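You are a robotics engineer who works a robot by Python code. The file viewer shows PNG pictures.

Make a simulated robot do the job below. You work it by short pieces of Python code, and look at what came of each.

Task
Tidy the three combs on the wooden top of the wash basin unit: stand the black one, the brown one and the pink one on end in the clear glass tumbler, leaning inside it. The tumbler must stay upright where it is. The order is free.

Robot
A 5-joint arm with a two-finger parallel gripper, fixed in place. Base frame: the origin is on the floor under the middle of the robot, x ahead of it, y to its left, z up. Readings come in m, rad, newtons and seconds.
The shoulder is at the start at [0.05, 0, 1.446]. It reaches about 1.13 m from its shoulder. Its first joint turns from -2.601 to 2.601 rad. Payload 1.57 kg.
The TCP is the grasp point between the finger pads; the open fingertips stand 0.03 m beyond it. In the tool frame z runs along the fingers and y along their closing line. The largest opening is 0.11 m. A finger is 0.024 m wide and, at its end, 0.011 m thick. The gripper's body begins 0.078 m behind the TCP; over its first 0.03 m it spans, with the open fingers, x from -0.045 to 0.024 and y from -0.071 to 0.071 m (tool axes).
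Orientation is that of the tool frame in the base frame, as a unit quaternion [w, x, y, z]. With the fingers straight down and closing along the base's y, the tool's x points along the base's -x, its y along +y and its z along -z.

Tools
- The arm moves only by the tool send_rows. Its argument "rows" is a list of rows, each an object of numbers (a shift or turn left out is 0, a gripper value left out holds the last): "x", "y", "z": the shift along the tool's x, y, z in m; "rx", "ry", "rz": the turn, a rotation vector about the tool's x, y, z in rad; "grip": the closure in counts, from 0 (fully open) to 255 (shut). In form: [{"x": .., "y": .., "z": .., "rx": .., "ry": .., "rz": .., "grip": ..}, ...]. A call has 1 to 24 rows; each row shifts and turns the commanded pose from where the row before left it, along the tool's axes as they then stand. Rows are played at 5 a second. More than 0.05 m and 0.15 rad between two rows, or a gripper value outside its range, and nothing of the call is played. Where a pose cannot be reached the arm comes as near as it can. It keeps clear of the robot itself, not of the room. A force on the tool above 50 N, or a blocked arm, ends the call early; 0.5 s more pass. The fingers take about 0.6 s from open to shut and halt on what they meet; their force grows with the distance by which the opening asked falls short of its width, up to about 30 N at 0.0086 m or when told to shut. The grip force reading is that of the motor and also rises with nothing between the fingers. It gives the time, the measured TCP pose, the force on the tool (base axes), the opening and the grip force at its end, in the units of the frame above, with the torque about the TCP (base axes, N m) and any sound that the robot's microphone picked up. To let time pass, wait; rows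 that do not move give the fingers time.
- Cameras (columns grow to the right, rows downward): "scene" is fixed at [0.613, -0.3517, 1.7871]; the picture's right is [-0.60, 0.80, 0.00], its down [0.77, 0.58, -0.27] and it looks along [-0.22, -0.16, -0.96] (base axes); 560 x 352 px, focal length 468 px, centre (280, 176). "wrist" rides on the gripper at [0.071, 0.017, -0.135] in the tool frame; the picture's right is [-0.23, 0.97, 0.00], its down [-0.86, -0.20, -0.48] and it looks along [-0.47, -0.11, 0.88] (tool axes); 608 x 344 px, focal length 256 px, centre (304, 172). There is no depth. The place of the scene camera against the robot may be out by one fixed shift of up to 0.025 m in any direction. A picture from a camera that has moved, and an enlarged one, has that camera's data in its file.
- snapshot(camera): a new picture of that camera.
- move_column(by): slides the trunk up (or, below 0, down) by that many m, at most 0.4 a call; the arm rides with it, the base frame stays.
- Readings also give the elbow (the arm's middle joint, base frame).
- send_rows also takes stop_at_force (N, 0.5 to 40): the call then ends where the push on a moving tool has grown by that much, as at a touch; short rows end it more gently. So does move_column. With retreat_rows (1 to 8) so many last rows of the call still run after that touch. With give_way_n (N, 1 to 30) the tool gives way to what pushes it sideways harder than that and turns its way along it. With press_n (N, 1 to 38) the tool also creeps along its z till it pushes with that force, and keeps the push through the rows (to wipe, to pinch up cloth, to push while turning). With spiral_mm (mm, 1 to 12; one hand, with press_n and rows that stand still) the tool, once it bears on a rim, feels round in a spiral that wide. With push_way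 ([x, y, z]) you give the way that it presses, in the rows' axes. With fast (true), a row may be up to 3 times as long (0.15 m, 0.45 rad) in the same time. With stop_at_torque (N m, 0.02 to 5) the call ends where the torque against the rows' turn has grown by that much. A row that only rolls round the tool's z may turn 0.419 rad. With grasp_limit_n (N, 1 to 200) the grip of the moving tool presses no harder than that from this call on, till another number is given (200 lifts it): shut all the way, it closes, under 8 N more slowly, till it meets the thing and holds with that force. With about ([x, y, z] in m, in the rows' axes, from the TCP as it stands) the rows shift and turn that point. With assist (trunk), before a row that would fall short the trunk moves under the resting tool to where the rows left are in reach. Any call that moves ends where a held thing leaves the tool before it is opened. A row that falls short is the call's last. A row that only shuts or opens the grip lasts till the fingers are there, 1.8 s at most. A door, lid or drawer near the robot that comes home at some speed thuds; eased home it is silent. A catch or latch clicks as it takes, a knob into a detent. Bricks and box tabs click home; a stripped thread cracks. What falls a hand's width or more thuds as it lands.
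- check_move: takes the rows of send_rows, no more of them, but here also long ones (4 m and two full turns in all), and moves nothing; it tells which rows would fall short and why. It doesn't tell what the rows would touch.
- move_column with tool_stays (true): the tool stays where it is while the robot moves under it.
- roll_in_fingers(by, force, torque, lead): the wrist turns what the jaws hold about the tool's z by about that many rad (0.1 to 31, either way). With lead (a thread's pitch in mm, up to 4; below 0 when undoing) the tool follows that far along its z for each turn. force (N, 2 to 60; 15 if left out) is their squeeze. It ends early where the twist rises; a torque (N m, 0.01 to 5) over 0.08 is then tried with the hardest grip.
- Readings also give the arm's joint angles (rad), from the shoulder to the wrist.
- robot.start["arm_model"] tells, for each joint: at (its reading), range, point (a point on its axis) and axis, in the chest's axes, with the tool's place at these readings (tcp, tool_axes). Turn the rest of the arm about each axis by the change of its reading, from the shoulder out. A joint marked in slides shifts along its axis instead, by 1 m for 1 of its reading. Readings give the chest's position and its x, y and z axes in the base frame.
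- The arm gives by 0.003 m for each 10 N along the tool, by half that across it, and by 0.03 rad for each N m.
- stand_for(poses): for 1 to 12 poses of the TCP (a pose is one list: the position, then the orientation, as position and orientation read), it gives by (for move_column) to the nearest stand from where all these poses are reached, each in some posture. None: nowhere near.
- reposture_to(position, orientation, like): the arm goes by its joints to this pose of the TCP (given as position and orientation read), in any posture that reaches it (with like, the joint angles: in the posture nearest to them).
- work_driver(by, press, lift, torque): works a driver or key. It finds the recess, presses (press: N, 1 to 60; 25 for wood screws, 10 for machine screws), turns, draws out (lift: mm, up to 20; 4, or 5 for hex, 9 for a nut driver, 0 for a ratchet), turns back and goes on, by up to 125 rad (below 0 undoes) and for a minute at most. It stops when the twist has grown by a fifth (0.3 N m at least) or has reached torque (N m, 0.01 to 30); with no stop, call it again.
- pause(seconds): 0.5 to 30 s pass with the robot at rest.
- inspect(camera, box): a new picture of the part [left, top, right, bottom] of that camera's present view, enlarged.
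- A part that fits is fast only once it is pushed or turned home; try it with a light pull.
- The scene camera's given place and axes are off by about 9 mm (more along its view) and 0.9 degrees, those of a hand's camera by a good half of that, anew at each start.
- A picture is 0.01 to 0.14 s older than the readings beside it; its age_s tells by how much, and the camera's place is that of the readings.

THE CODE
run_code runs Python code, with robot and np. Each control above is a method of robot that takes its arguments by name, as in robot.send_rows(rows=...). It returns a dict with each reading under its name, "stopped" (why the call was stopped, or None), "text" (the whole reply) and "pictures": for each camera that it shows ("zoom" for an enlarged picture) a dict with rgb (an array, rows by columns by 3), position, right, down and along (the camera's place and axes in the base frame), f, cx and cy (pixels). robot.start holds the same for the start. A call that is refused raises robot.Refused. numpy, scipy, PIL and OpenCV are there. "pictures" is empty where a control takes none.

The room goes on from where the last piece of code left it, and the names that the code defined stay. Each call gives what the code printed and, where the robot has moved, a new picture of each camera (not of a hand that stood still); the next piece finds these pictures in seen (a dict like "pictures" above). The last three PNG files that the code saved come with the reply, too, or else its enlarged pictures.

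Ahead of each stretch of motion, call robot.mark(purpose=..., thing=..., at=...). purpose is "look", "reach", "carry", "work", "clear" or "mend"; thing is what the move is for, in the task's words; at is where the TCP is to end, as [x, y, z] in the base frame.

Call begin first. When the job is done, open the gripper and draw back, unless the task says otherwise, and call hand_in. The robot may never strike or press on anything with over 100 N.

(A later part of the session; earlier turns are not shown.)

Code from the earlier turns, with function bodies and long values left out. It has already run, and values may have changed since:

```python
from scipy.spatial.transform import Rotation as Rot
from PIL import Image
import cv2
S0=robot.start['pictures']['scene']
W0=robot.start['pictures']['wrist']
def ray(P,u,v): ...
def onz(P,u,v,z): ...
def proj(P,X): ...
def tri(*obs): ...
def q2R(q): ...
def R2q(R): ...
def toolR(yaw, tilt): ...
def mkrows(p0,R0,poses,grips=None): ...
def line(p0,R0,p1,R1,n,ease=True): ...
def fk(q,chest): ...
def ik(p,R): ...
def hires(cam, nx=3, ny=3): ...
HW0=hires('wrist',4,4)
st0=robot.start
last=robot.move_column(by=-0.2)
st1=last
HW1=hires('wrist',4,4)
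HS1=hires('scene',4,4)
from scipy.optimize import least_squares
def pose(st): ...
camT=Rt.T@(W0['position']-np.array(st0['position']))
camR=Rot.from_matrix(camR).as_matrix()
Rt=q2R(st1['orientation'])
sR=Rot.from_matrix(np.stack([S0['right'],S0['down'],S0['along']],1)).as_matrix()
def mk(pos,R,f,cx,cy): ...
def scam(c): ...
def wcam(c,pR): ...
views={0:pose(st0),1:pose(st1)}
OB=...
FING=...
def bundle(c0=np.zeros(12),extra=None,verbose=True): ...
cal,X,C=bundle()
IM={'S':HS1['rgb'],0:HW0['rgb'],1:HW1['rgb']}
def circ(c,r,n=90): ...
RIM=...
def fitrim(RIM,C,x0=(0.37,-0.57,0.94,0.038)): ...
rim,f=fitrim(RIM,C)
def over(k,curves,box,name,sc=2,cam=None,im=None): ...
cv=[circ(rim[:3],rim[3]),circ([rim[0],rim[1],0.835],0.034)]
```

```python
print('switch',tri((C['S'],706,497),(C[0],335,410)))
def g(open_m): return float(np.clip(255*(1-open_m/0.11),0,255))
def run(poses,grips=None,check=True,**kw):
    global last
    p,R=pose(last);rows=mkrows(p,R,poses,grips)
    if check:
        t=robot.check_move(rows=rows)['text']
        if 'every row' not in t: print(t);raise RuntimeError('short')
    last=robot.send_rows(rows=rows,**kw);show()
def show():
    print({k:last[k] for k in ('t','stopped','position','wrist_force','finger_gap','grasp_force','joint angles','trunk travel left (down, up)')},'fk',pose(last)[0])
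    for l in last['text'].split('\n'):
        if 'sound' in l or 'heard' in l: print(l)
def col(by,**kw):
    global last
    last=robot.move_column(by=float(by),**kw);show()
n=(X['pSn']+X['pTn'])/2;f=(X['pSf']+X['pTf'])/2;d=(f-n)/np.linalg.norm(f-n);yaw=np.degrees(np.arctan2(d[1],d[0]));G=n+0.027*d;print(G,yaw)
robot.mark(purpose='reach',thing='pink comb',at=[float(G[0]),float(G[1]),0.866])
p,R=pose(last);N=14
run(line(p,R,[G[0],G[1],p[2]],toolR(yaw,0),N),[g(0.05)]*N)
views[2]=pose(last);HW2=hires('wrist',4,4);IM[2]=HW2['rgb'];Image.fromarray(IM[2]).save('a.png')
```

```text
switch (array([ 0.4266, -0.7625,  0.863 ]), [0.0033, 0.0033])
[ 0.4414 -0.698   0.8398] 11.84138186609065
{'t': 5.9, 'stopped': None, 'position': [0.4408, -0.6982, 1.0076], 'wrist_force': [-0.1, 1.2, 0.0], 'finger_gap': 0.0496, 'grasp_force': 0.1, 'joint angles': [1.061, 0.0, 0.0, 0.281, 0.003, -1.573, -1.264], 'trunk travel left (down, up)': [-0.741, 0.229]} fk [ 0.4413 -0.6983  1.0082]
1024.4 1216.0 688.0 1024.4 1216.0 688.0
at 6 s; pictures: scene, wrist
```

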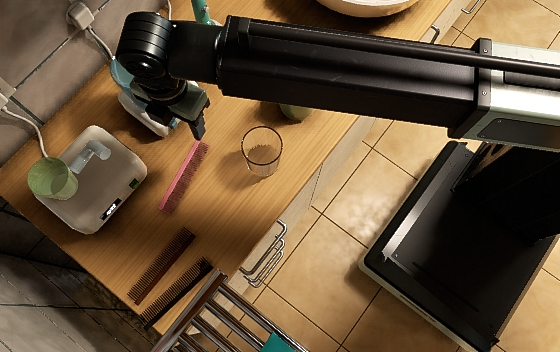

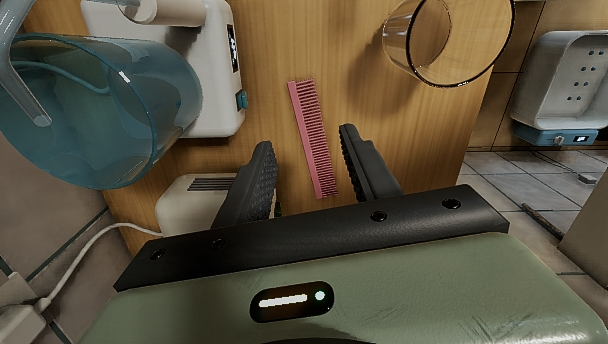

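View /workdir/runs/start0/a.png

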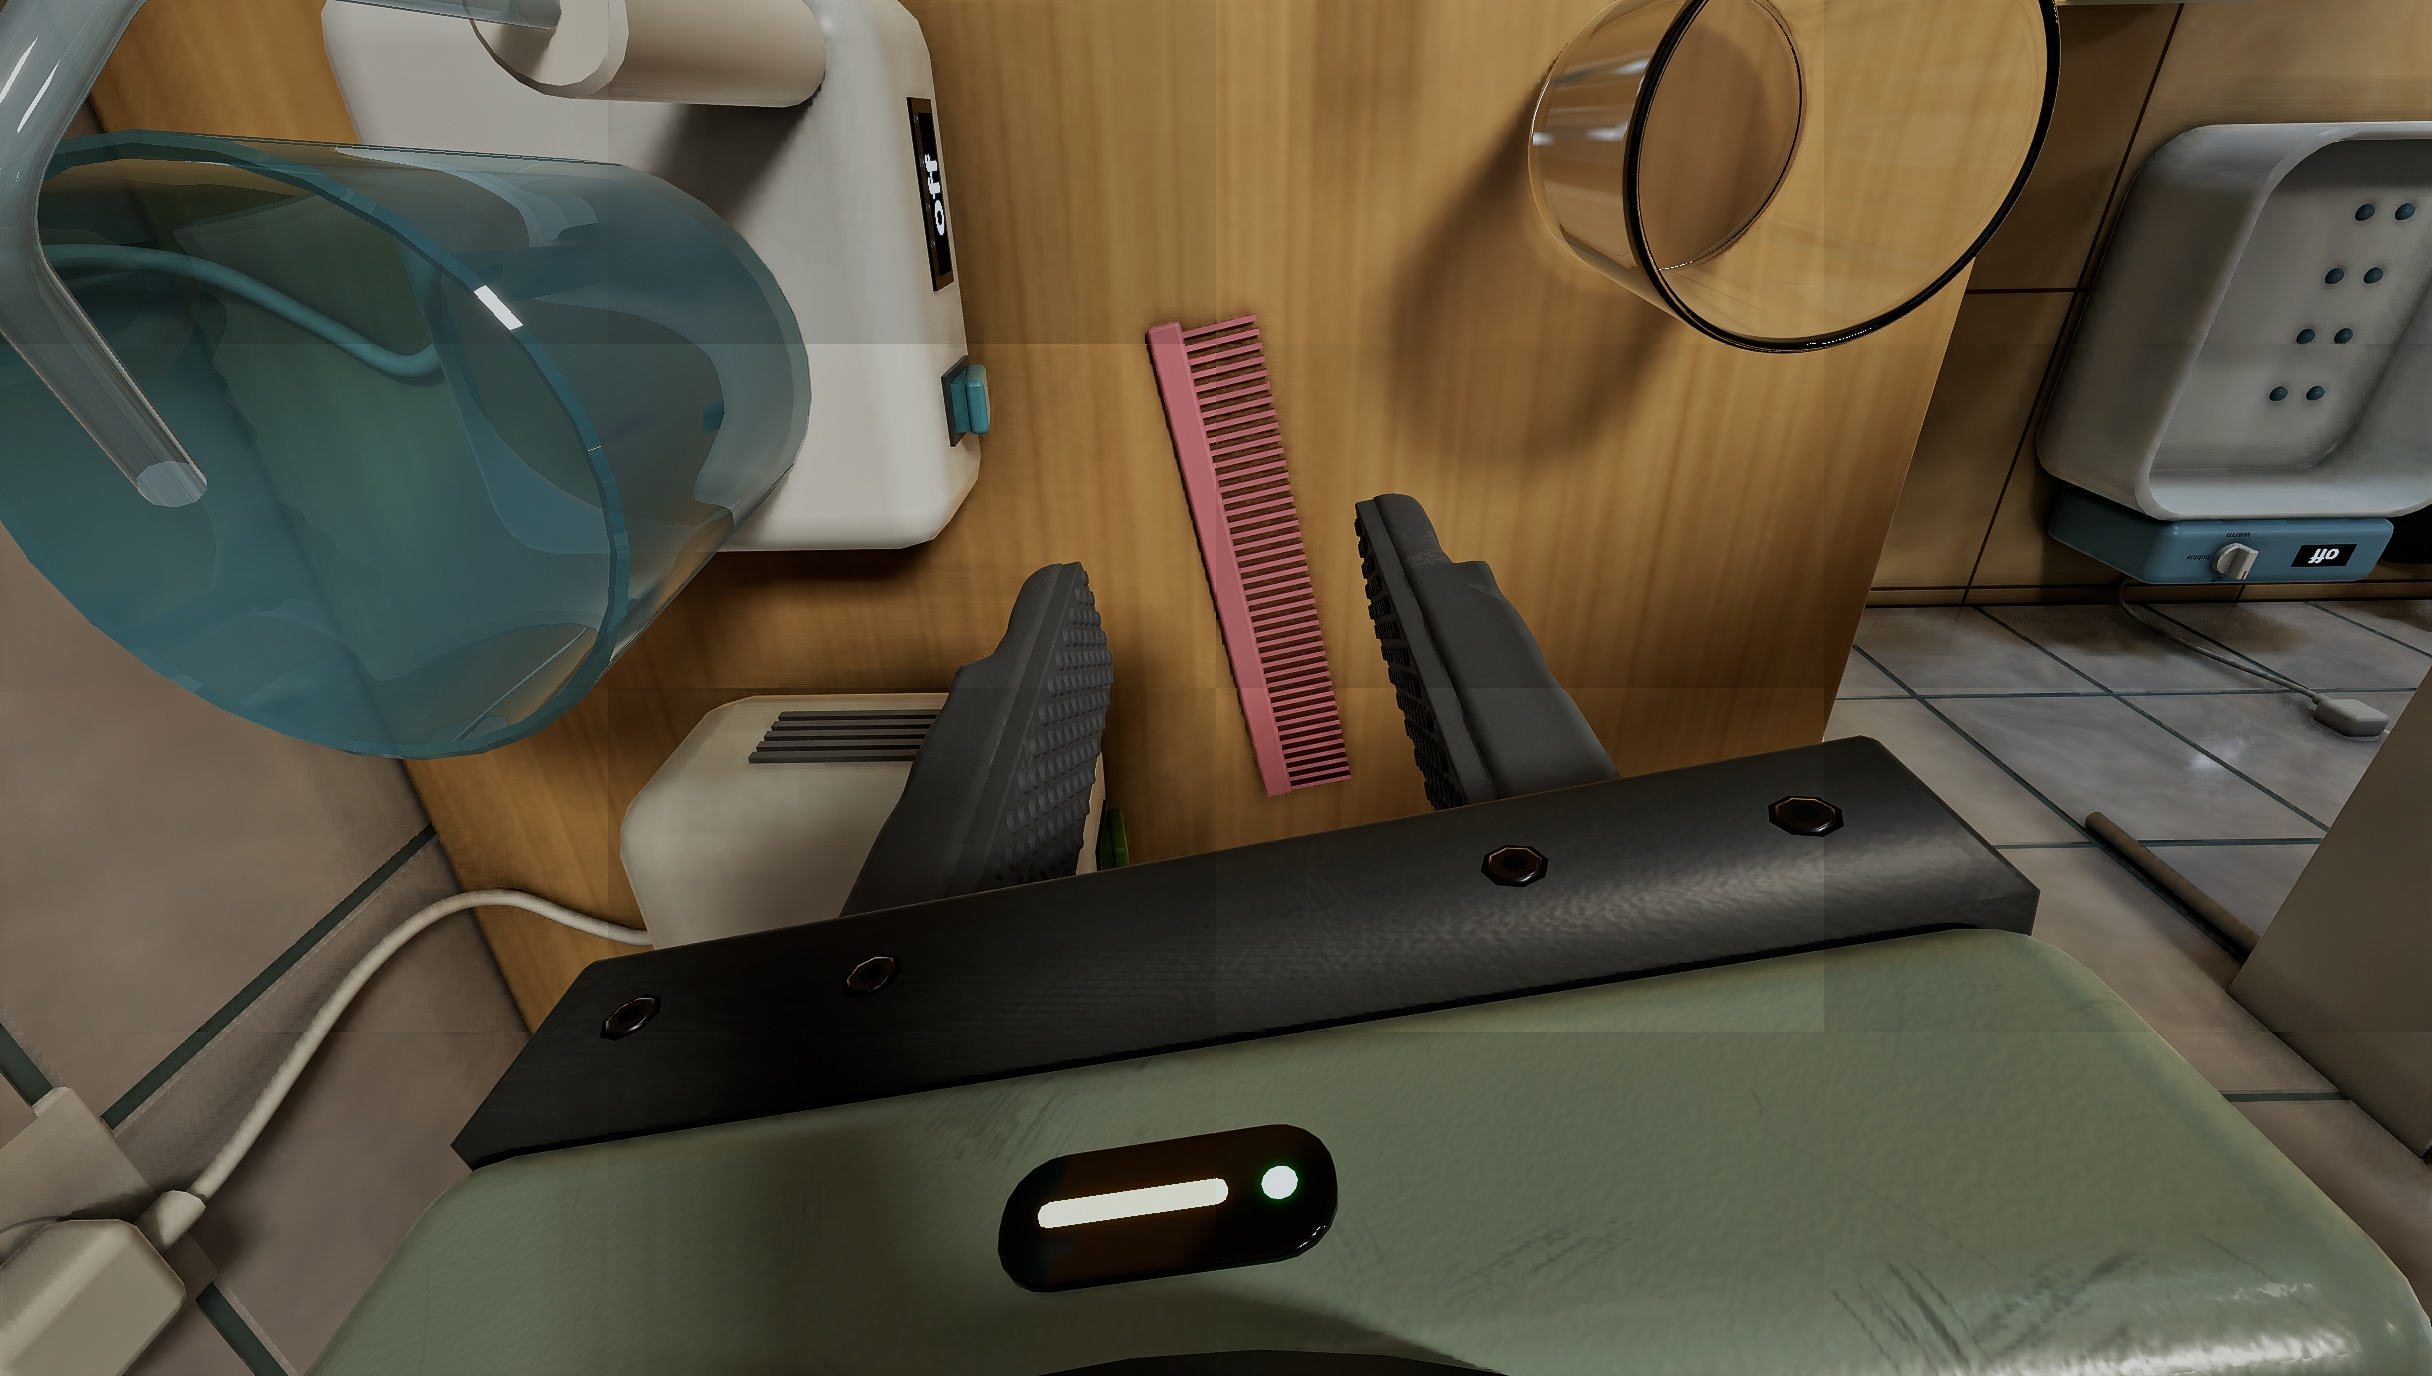

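```python
for k,uv in {'pSn':(1148,328),'pSf':(1269,796),'pTn':(1255,316),'pTf':(1350,779),'f1':(907,97),'f2':(930,99),'f3':(952,283),'f4':(934,291)}.items():
    print(k,proj(wcam(cal,views[2]),X[k])-uv);OB[k][2]=uv
OB['F5'][2]=(2079,291)
FING+=[((0.012,-0.0248,0.03),(1082,562)),((0.012,0.0248,0.03),(1355,503))]
cal,X,C=bundle(cal)
RIM[2]=[(1631,180),(1800,345),(2052,50),(1690,0),(1975,250)]
rim,f=fitrim(RIM,C);print(rim,f)
tank,f=fitrim({'S':[(441,265),(650,270),(550,357),(548,174)],2:[(630,560),(450,758),(170,130),(520,310)]},C,(0.4,-0.83,1.0,0.045));print('tank',tank,f)
print('nozzle',tri((C['S'],574,226),(C[2],172,483)),'handle',tri((C['S'],719,245),(C[2],550,15)))
n=(X['pSn']+X['pTn'])/2;f=(X['pSf']+X['pTf'])/2;d=(f-n)/np.linalg.norm(f-n);yaw=np.degrees(np.arctan2(d[1],d[0]));G=n+0.027*d;print(G,yaw)
p,R=pose(last)
for k in ('pSn','pTn','pSf','pTf'): print(k,R.T@(X[k]-p))
print('tank in tool',R.T@(tank[:3]-p))
```

```text
pSn [ 4.0526 -2.7481]
pSf [-1.6417 -3.2231]
pTn [-5.2132 -8.1229]
pTf [ 0.6505 -2.8487]
f1 [ 3.1292 -6.0539]
f2 [ 6.7279 -2.9777]
f3 [ 9.1974 -3.7191]
f4 [ 1.7843 -5.7955]
cost 18.117688498675278 [-0.0085 -0.0151 -0.0154 -0.0017  0.0189  0.0047  0.0029 -0.0028 -0.009
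  0.0052 -0.0044 -0.0055]
pSn [ 0.4177 -0.7193  0.8402] {'S': [-0.6, -0.1], 0: [-0.1, 0.5], 1: [-0.1, -1.8], 2: [0.2, 0.7]}
pSf [ 0.5837 -0.6836  0.8407] {'S': [1.3, -0.9], 0: [-0.3, 0.7], 1: [0.7, 0.1], 2: [-0.5, 0.2]}
pTn [ 0.4145 -0.6883  0.8399] {'S': [1.1, 2.3], 0: [1.2, -0.1], 1: [-0.7, 1.5], 2: [-0.6, -1.2]}
pTf [ 0.5768 -0.6538  0.8407] {'S': [-0.3, -0.3], 0: [0.4, -1.1], 1: [0.0, 0.3], 2: [-0.0, 0.2]}
bTn [ 0.579  -0.6172  0.8398] {'S': [0.2, -0.9], 0: [-0.5, 0.3], 1: [0.8, 0.2]}
bSn [ 0.5784 -0.5861  0.8397] {'S': [0.2, 1.8], 0: [-0.9, -0.2], 1: [-0.3, -0.1]}
bSf [ 0.7492 -0.5881  0.8393] {'S': [-0.0, -0.0], 0: [0.0, 0.0]}
kSf [ 0.7725 -0.5431  0.8401] {'S': [-0.1, -0.2], 0: [0.3, 0.0]}
kSn [ 0.6048 -0.5187  0.8398] {'S': [0.3, 0.7], 0: [-0.9, -0.1]}
n1 [ 0.6149 -0.742   0.8908] {'S': [0.2, -1.9], 0: [0.6, 1.3], 1: [0.2, -0.2]}
n2 [ 0.6148 -0.7413  0.8692] {'S': [-0.3, -0.6], 0: [1.3, -0.4], 1: [-0.2, 0.2]}
n3 [ 0.6659 -0.7415  0.8691] {'S': [0.1, -0.0], 0: [0.1, 0.7], 1: [-0.1, -0.3]}
n4 [ 0.6656 -0.7415  0.8917] {'S': [-0.0, 0.4], 0: [0.1, 0.0], 1: [-0.3, -0.2]}
f1 [ 0.3588 -0.7696  0.8797] {'S': [-0.1, 0.0], 0: [-0.0, 0.1], 2: [0.0, -0.1]}
f2 [ 0.359  -0.7686  0.8622] {'S': [-0.3, -1.7], 0: [0.4, -0.6], 2: [0.2, 0.4]}
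f3 [ 0.4012 -0.7692  0.8624] {'S': [-2.4, 0.2], 0: [-0.2, -0.3], 2: [0.5, -0.3]}
f4 [ 0.4007 -0.7697  0.8806] {'S': [-0.2, 1.5], 0: [-0.6, -0.1], 2: [0.0, -0.2]}
F1 [ 0.5367 -0.4577 -0.0001] {'S': [1.0, 0.6], 0: [-0.6, 0.2], 1: [-0.6, 0.2]}
F2 [ 0.5392 -0.1206 -0.0001] {'S': [-0.6, -0.4], 0: [0.4, -1.8], 1: [0.5, 1.1]}
F3 [ 0.8798 -0.4587  0.    ] {0: [-0.3, 0.3], 1: [0.3, -0.3]}
F4 [ 0.8835 -0.1235 -0.    ] {0: [0.3, -0.4], 1: [-0.3, 0.4]}
F5 [ 0.5414  0.2168 -0.0002] {0: [-0.2, 1.1], 1: [-0.0, -0.6], 2: [0.3, -0.1]}
h1 [ 0.4283 -0.5015  0.6866] {0: [-0.2, -0.6], 1: [0.2, 0.4]}
h2 [ 0.5697 -0.5024  0.6864] {0: [0.2, 0.1], 1: [-0.1, -0.1]}
rack [ 0.6029 -0.462   1.0928] {'S': [1.1, 2.4], 0: [-2.4, -0.3]}
cab [ 0.5252 -0.0085  0.6453] {0: [-0.0, 0.0], 1: [0.0, -0.0]}
[array([-1.7, -2.3]), array([2.9, 8.6]), array([-0.8, -2.8]), array([2.7, 3.7]), array([-0.8, -2.2]), array([-4. , -1.5])]
[ 0.3706 -0.5789  0.9283  0.0388] [-0.0013 -0.0001  0.0005  0.0007 -0.0003  0.      0.0003 -0.0002  0.0006
 -0.0005 -0.0002 -0.0012  0.0002 -0.0002 -0.0001  0.0012  0.0005]
tank [ 0.4106 -0.8373  1.0035  0.0478] [ 0.0003 -0.0002 -0.0007 -0.0002  0.      0.0002 -0.0004  0.0009]
nozzle (array([ 0.3984, -0.8181,  1.0397]), [0.0004, 0.0004]) handle (array([ 0.3514, -0.7859,  0.9938]), [0.0008, 0.0008])
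[ 0.4425 -0.6982  0.8401] 12.071308704272736
pSn [ 0.0277 -0.0164  0.1679]
pTn [0.0245 0.0146 0.1683]
pSf [-0.1421 -0.0149  0.1678]
pTf [-0.1413  0.0157  0.1679]
tank in tool [ 0.0581 -0.13    0.0041]
at 6 s; pictures: none, as the robot has not moved
```

```python
col(-0.130)
views[3]=pose(last);IM[3]=hires('wrist',4,4)['rgb'];Image.fromarray(IM[3]).save('a.png')
col(-0.022,stop_at_force=2.5);print(last['text'])
z=robot.inspect(camera='wrist',box=[228,100,380,186])
```

```text
{'t': 7.7, 'stopped': None, 'position': [0.4419, -0.6984, 0.8751], 'wrist_force': [-0.9, -0.1, -0.8], 'finger_gap': 0.0496, 'grasp_force': 0.1, 'joint angles': [1.059, 0.0, 0.0, 0.281, 0.003, -1.571, -1.262], 'trunk travel left (down, up)': [-0.611, 0.359]} fk [ 0.4429 -0.6979  0.8782]
1024.4 1216.0 688.0 1024.4 1216.0 688.0
{'t': 9.2, 'stopped': 'the force on the tool changed by as much as was asked; the commanded pose is now the measured one', 'position': [0.4419, -0.6978, 0.8695], 'wrist_force': [0.6, -0.1, 6.8], 'finger_gap': 0.0494, 'grasp_force': 0.0, 'joint angles': [1.059, 0.0, 0.0, 0.281, 0.002, -1.571, -1.262], 'trunk travel left (down, up)': [-0.603, 0.367]} fk [ 0.4427 -0.698   0.8702]
t: 9.2
position: [0.4419, -0.6978, 0.8695]
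orientation: [0.001, -0.101, 0.995, -0.001]
wrist_force: [0.6, -0.1, 6.8]
torque: [-0.12, 0.02, 0.01]
finger_gap: 0.0494
grasp_force: 0.0
joint angles: [1.059, 0.0, 0.0, 0.281, 0.002, -1.571, -1.262]
elbow: [0.3963, -0.6116, 1.1088]
trunk travel left (down, up): [-0.603, 0.367]
chest position: [0.0008, -0.0001, 1.1071]
chest axes: [[1.0, 0.0, 0.0002], [0.0, 1.0, -0.0003], [-0.0002, 0.0003, 1.0]]
stopped: the force on the tool changed by as much as was asked; the commanded pose is now the measured one
at 9 s; pictures: scene, wrist
```

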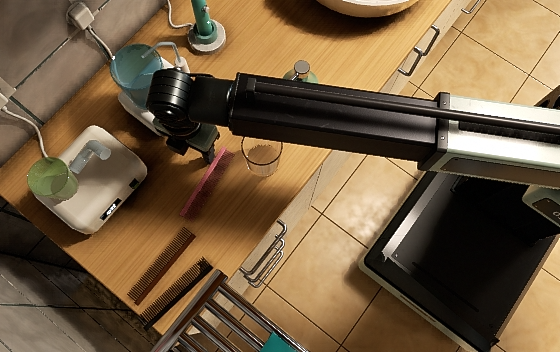

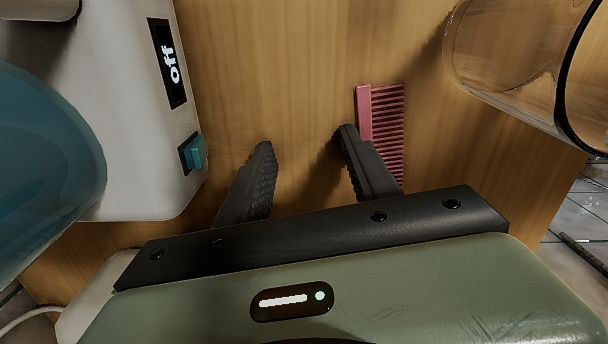

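```python
views[4]=pose(last);IM[4]=hires('wrist',4,4)['rgb'];HS4=hires('scene',4,4)
Image.fromarray(IM[4]).save('b.png');Image.fromarray(HS4['rgb']).save('c.png')
Image.fromarray(IM[3]).resize((1216,688)).save('d.png')
```

```text
1024.4 1216.0 688.0 1024.4 1216.0 688.0
1873.3 1120.0 704.0 1873.3 1120.0 704.0
at 9 s; pictures: d.png
```

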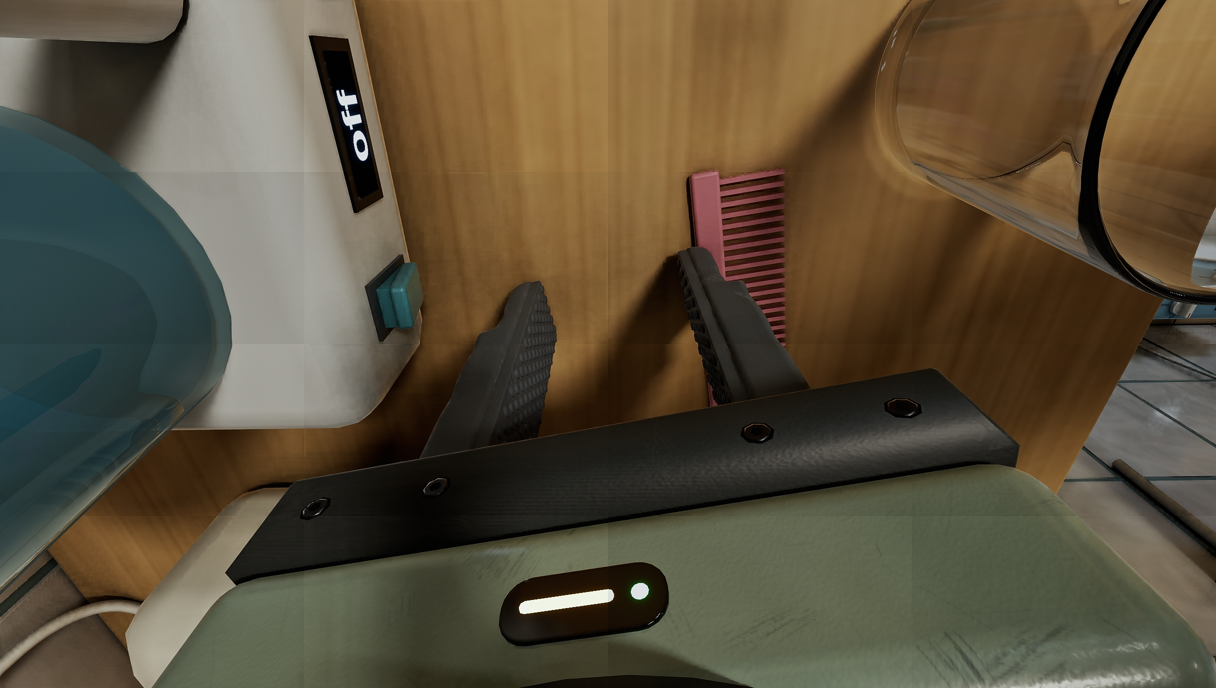

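View /workdir/runs/start0/b.png

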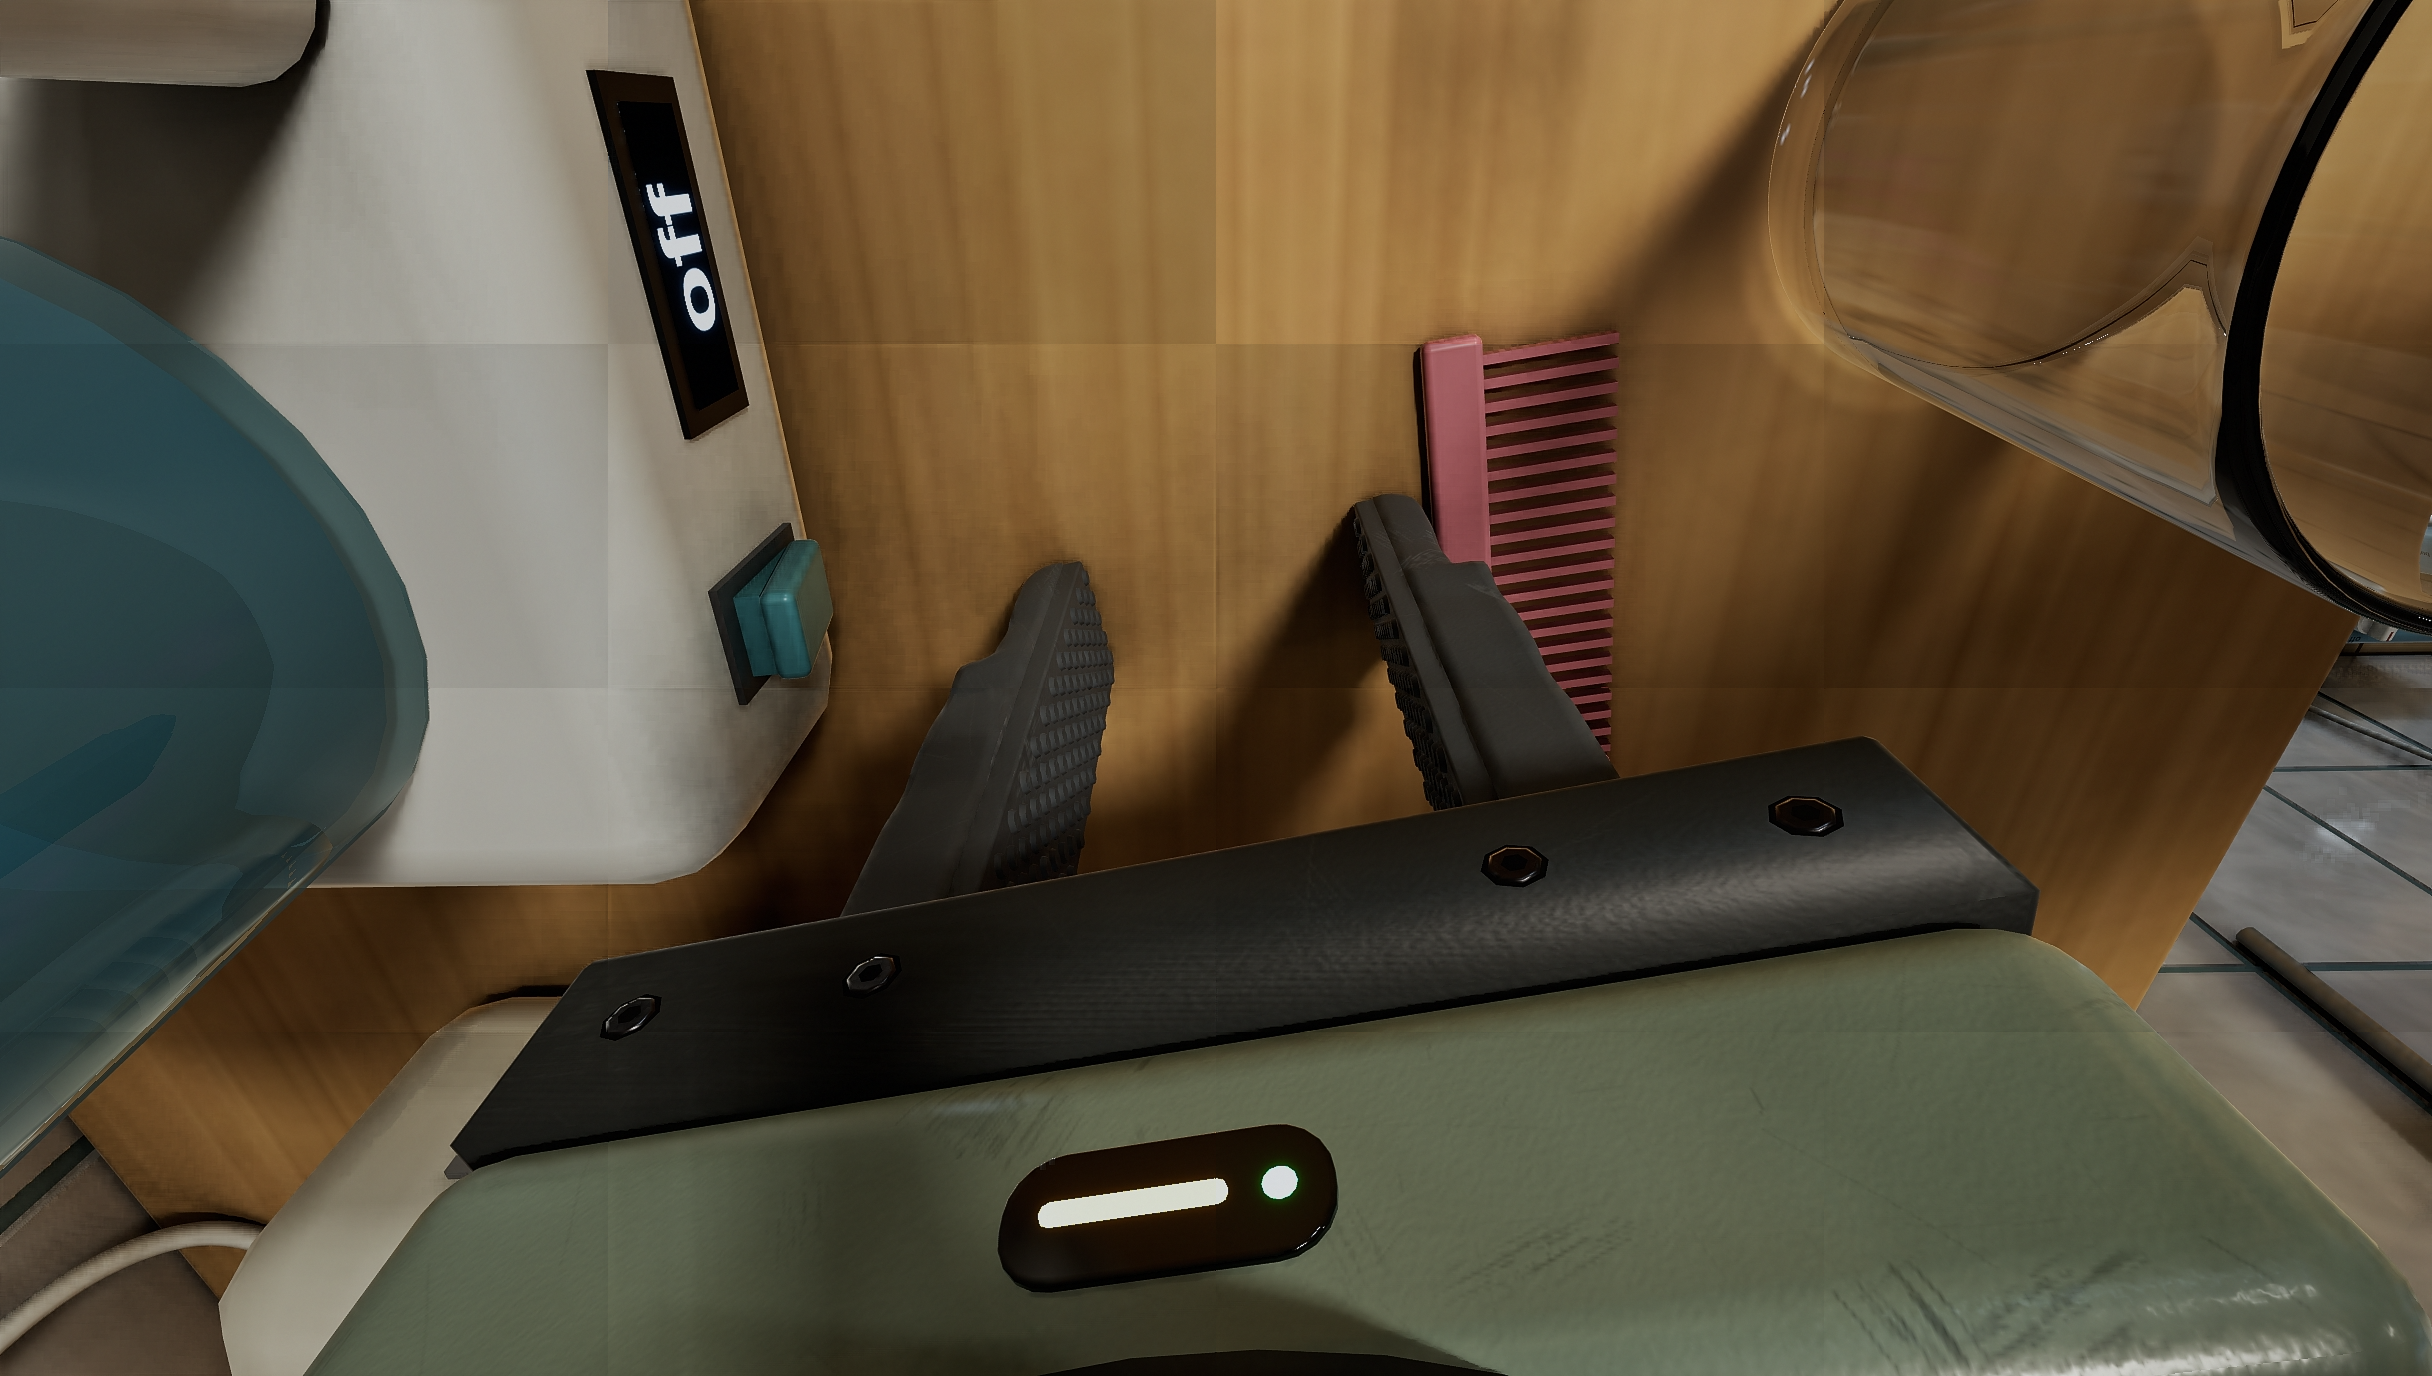

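View /workdir/runs/start0/c.png

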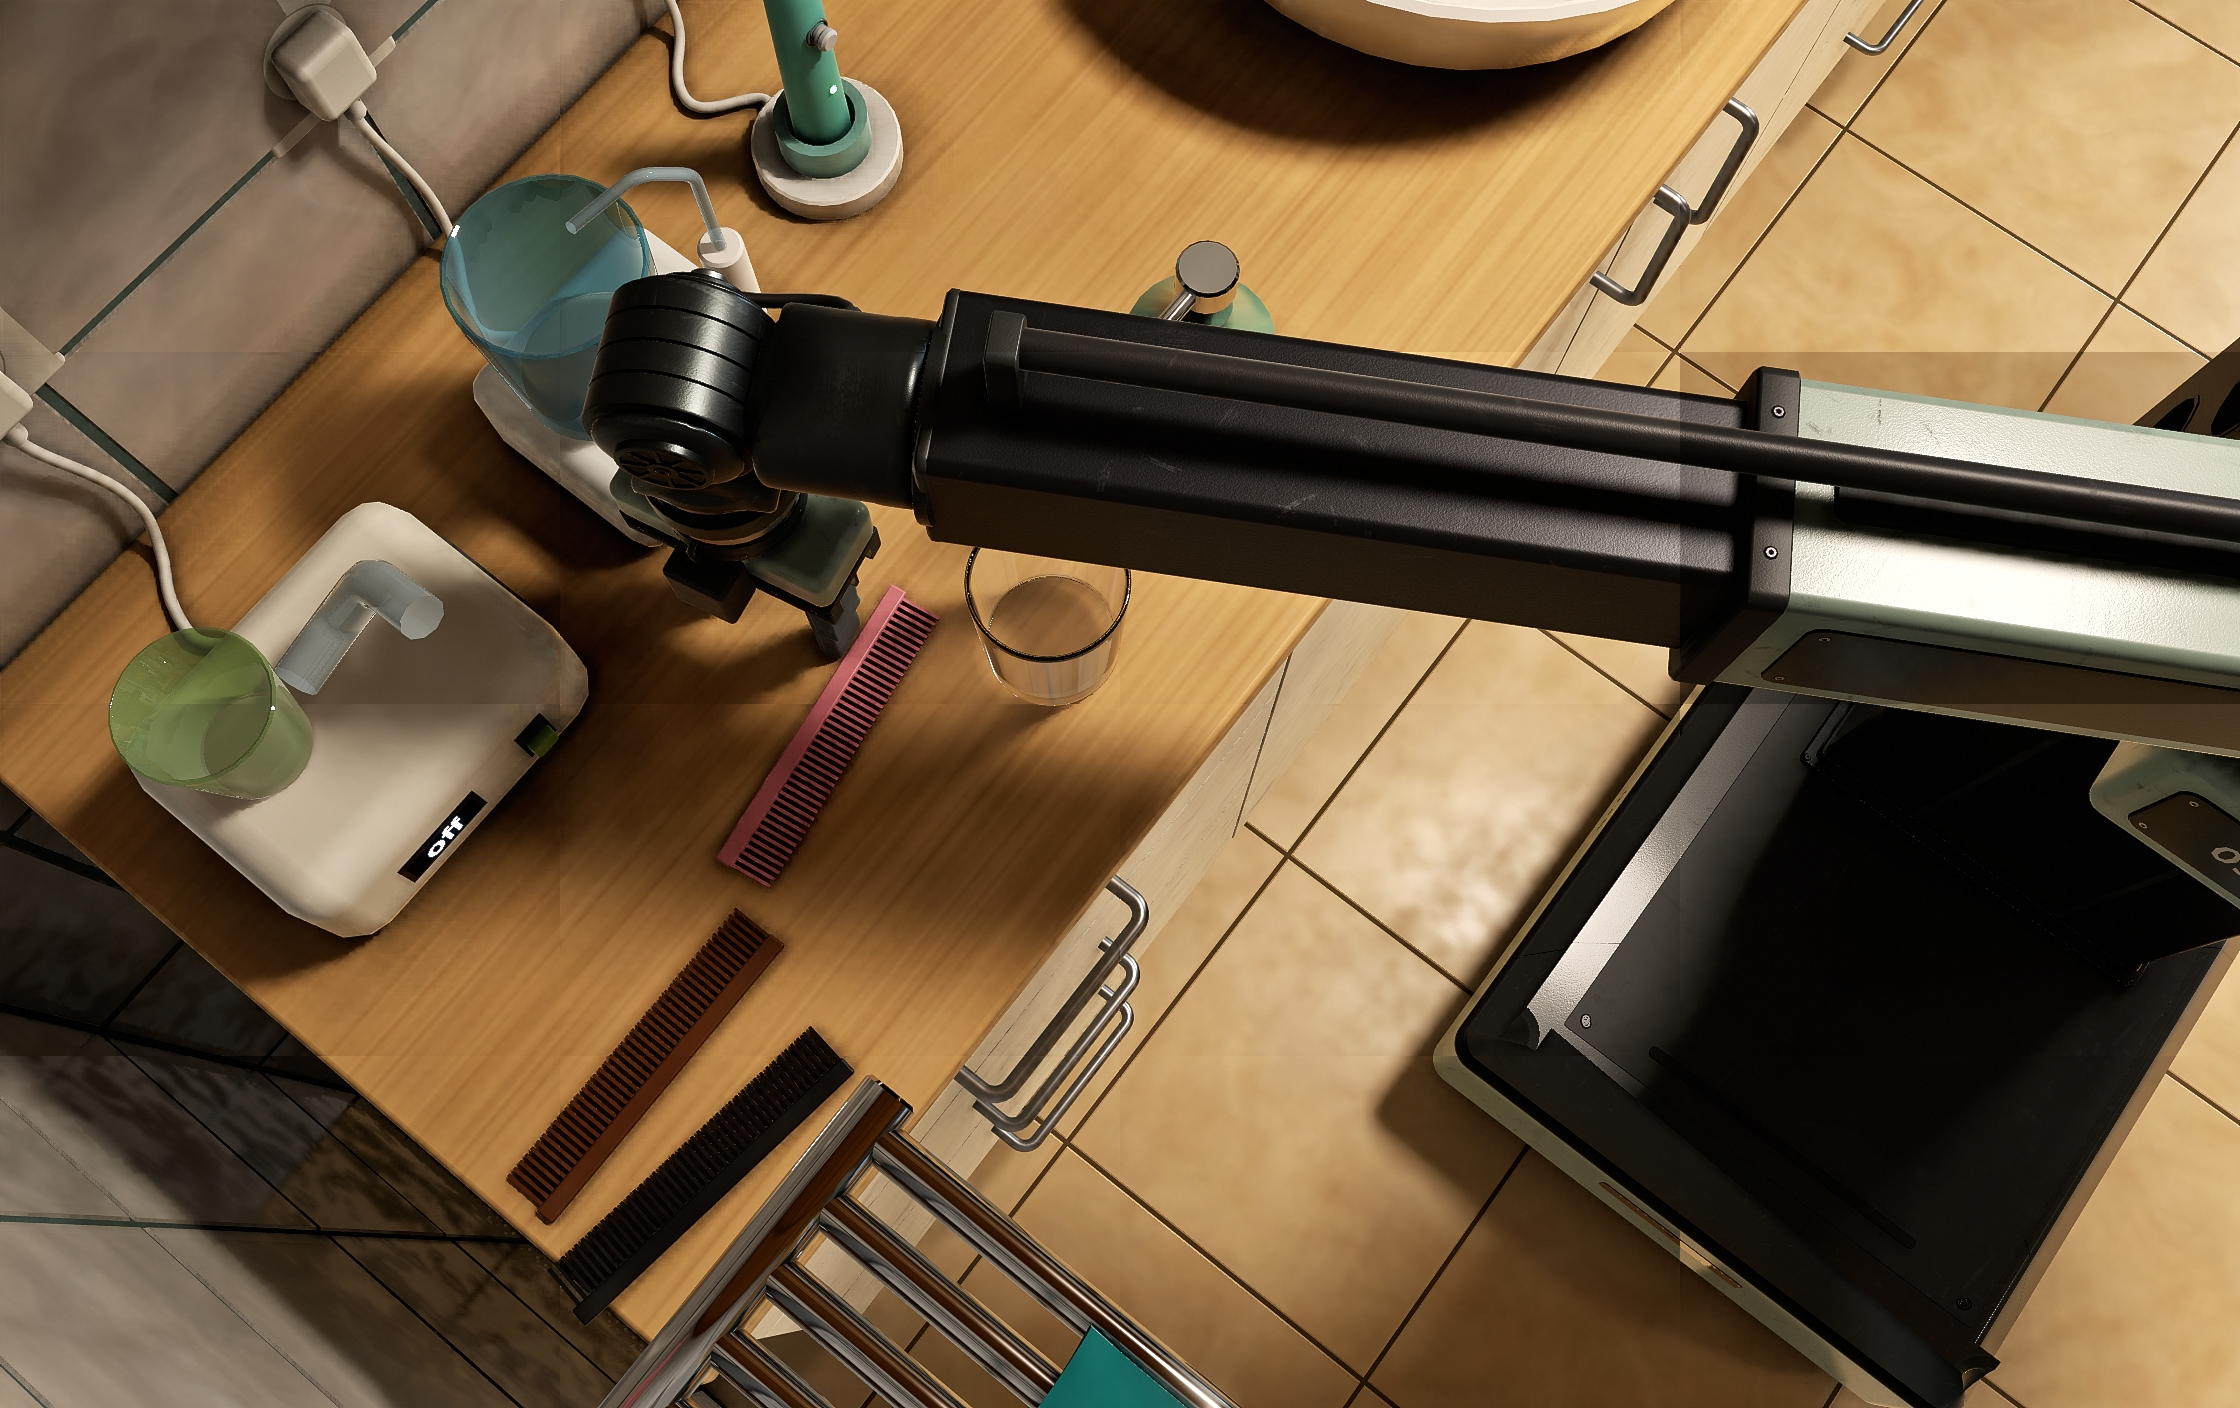

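```python
views.pop(3,None)
for k,uv in {'f1':(586,70),'f2':(673,77),'f3':(749,405),'f4':(686,440)}.items():
    print(k,proj(wcam(cal,views[4]),X[k])-uv);OB[k][4]=uv
OB['qSn']={'S':(892,585),4:(1423,343)};OB['qTn']={'S':(938,615),4:(1618,332)}
cal,X,C=bundle(cal,verbose=False);print(cal)
for k in ('pSn','pTn','qSn','qTn','bSn','bTn','kSn','rack'): print(k,X[k])
RIM[4]=[(2400,0),(2270,200),(2240,400),(2300,570)]
rim,f=fitrim(RIM,C);print(rim,f)
zc=X['qSn'][2]
qSf=onz(C['S'],717,859,zc);qTf=onz(C['S'],771,886,zc);print(qSf,qTf)
n=(X['qSn']+X['qTn'])/2;f=(qSf+qTf)/2;d=(f-n)/np.linalg.norm(f-n);yaw=np.degrees(np.arctan2(d[1],d[0]));G=n+0.027*d;print(G,yaw,np.linalg.norm(f-n))
p,R=pose(last)
for k in ('qSn','qTn'): print(k,R.T@(X[k]-p))
print('tumbler in tool at grasp',toolR(yaw,0).T@(rim[:3]-[G[0],G[1],0.871]))
Image.fromarray(IM[4][250:800,950:1750]).resize((1600,1100),Image.LANCZOS).save('d.png')
```

```text
f1 [ -4.0847 -14.5159]
f2 [ -7.5501 -11.9081]
f3 [-7.5967 -4.1579]
f4 [-5.561 -9.419]
[-0.0102 -0.0154 -0.0153 -0.0012  0.0166  0.0055  0.0033 -0.0029 -0.0087
  0.0049 -0.0067 -0.006 ]
pSn [ 0.4184 -0.7192  0.8398]
pTn [ 0.4153 -0.6882  0.8395]
qSn [ 0.3991 -0.6653  0.8384]
qTn [ 0.3975 -0.6343  0.8412]
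bSn [ 0.5791 -0.5859  0.8398]
bTn [ 0.5797 -0.617   0.8398]
kSn [ 0.6055 -0.5184  0.84  ]
rack [ 0.6029 -0.4619  1.093 ]
[ 0.3712 -0.5789  0.9278  0.0389] [-0.0013 -0.0002  0.0006  0.0005 -0.0003 -0.0001  0.0003 -0.0003  0.0007
 -0.0007 -0.0004 -0.0012  0.     -0.0003  0.0001  0.0012  0.0006 -0.0007
  0.0008 -0.      0.0007]
[ 0.5669 -0.6412  0.8384] [ 0.5608 -0.6106  0.8384]
[ 0.425  -0.6459  0.8395] 8.216081919598244 0.16729584478995113
qSn [0.0362 0.0408 0.0318]
qTn [0.0315 0.0714 0.029 ]
tumbler in tool at grasp [ 0.0437  0.0741 -0.0568]
at 9 s; pictures: d.png
```

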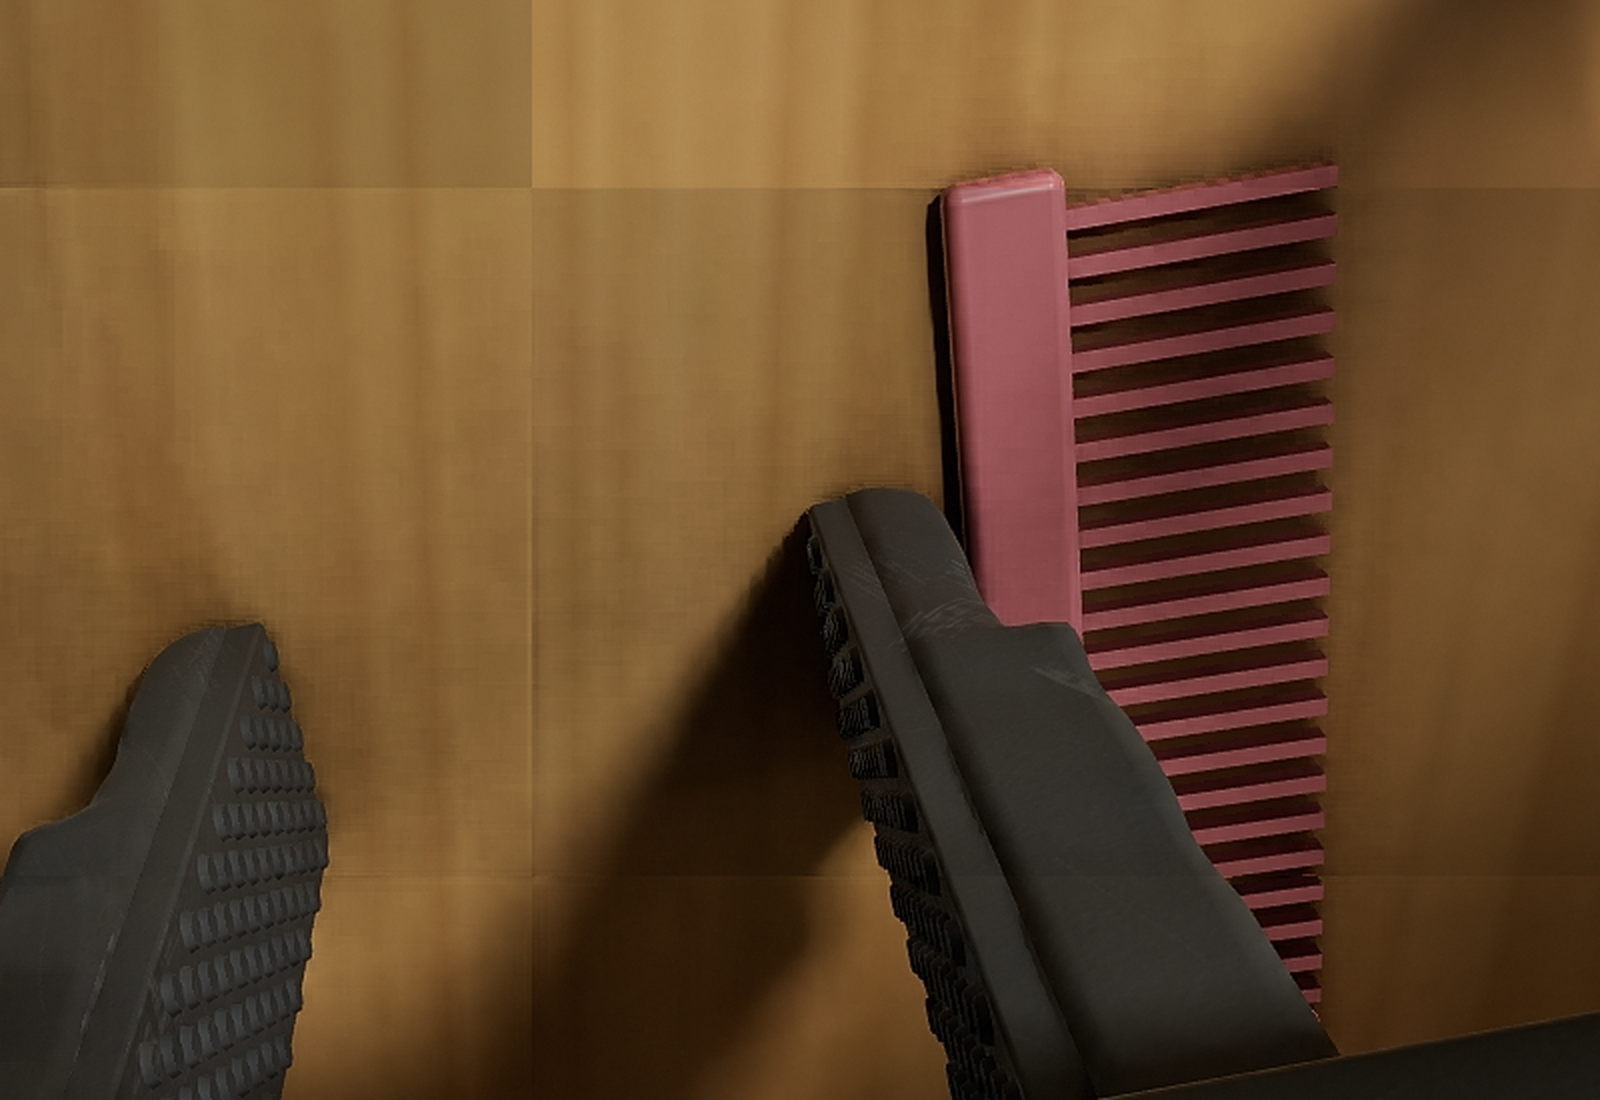

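```python
G=n+0.038*d
robot.mark(purpose='mend',thing='pink comb',at=[float(G[0]),float(G[1]),0.872])
col(0.018)
p,R=pose(last)
run(line(p,R,[G[0],G[1],p[2]],toolR(yaw,0),5))
views[5]=pose(last);IM[5]=hires('wrist',4,4)['rgb']
Image.fromarray(IM[5][200:900,800:1800]).save('d.png')
print([proj(wcam(cal,views[5]),X[k])-[800,200] for k in ('qSn','qTn')])
```

```text
{'t': 10.0, 'stopped': None, 'position': [0.4433, -0.6981, 0.8892], 'wrist_force': [-0.2, -0.2, 0.3], 'finger_gap': 0.0495, 'grasp_force': 0.1, 'joint angles': [1.059, 0.0, 0.0, 0.281, 0.003, -1.571, -1.262], 'trunk travel left (down, up)': [-0.621, 0.349]} fk [ 0.4429 -0.6979  0.8882]
{'t': 11.5, 'stopped': None, 'position': [0.4352, -0.645, 0.8875], 'wrist_force': [0.1, -0.4, -0.3], 'finger_gap': 0.0495, 'grasp_force': 0.1, 'joint angles': [1.033, 0.0, 0.0, 0.23, 0.0, -1.573, -1.178], 'trunk travel left (down, up)': [-0.621, 0.349]} fk [ 0.4339 -0.6436  0.8882]
1024.4 1216.0 688.0 1024.4 1216.0 688.0
[array([297.1736, 185.1773]), array([463.3777, 166.2449])]
at 11 s; pictures: scene, wrist, d.png
```

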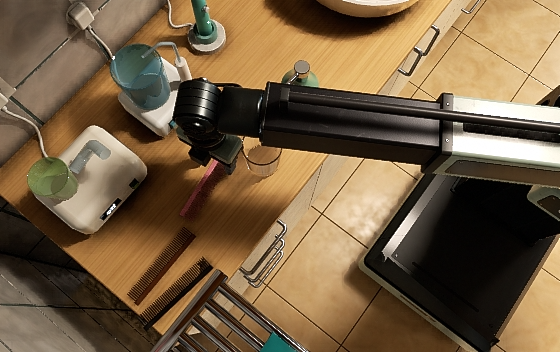

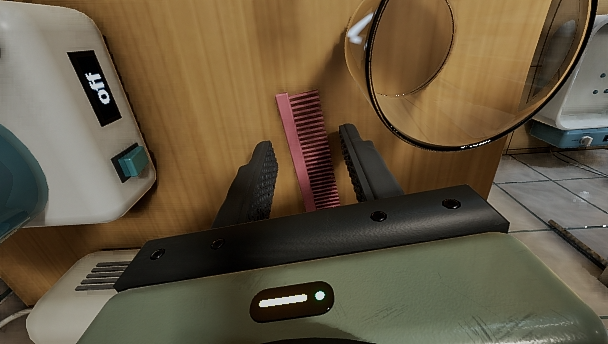

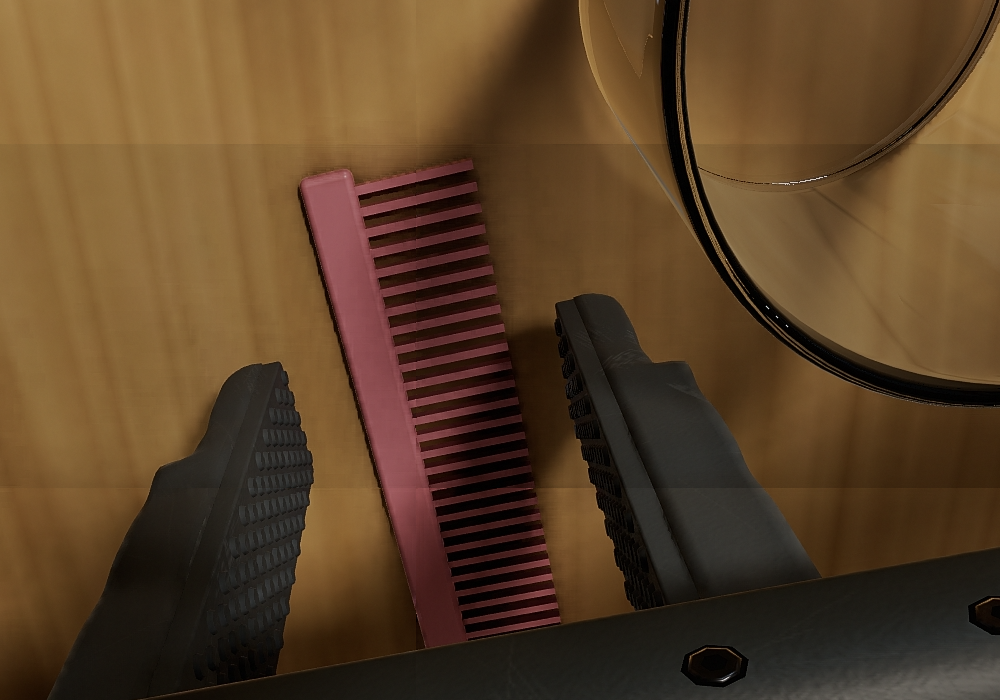

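```python
robot.mark(purpose='reach',thing='pink comb',at=[float(G[0]),float(G[1]),0.871])
col(-0.0172,stop_at_force=2.5)
z=robot.inspect(camera='wrist',box=[208,70,408,200])
```

```text
{'t': 13.0, 'stopped': None, 'position': [0.4352, -0.6444, 0.8718], 'wrist_force': [0.7, 0.7, 0.0], 'finger_gap': 0.0495, 'grasp_force': 0.0, 'joint angles': [1.033, 0.0, 0.0, 0.23, 0.0, -1.573, -1.18], 'trunk travel left (down, up)': [-0.604, 0.366]} fk [ 0.4339 -0.6436  0.8712]
at 13 s; pictures: scene, wrist, 183_zoom.png
```

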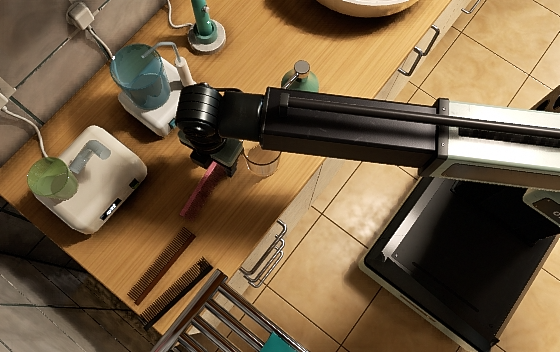

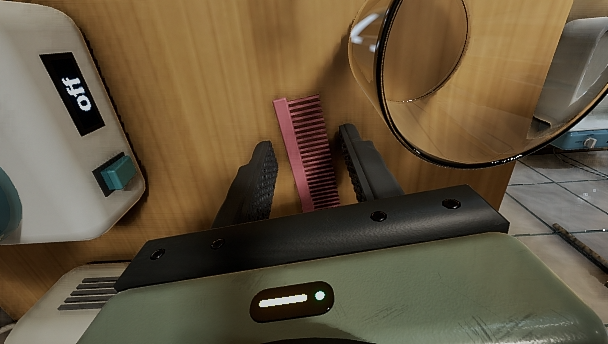

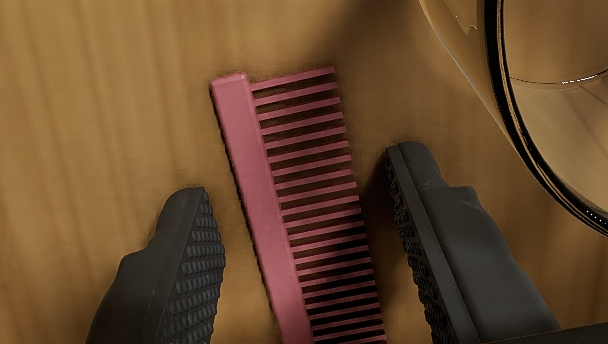

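```python
last=robot.send_rows(rows=[dict(grip=255)],grasp_limit_n=15);show()
ZG=robot.inspect(camera='wrist',box=[208,70,408,200])['pictures']['zoom']
```

```text
{'t': 14.4, 'stopped': None, 'position': [0.4352, -0.6444, 0.8719], 'wrist_force': [1.0, -0.4, -0.7], 'finger_gap': 0.0313, 'grasp_force': 14.1, 'joint angles': [1.033, 0.0, 0.0, 0.23, 0.0, -1.573, -1.18], 'trunk travel left (down, up)': [-0.604, 0.366]} fk [ 0.4339 -0.6436  0.8712]
at 14 s; pictures: scene, wrist, 186_zoom.png
```

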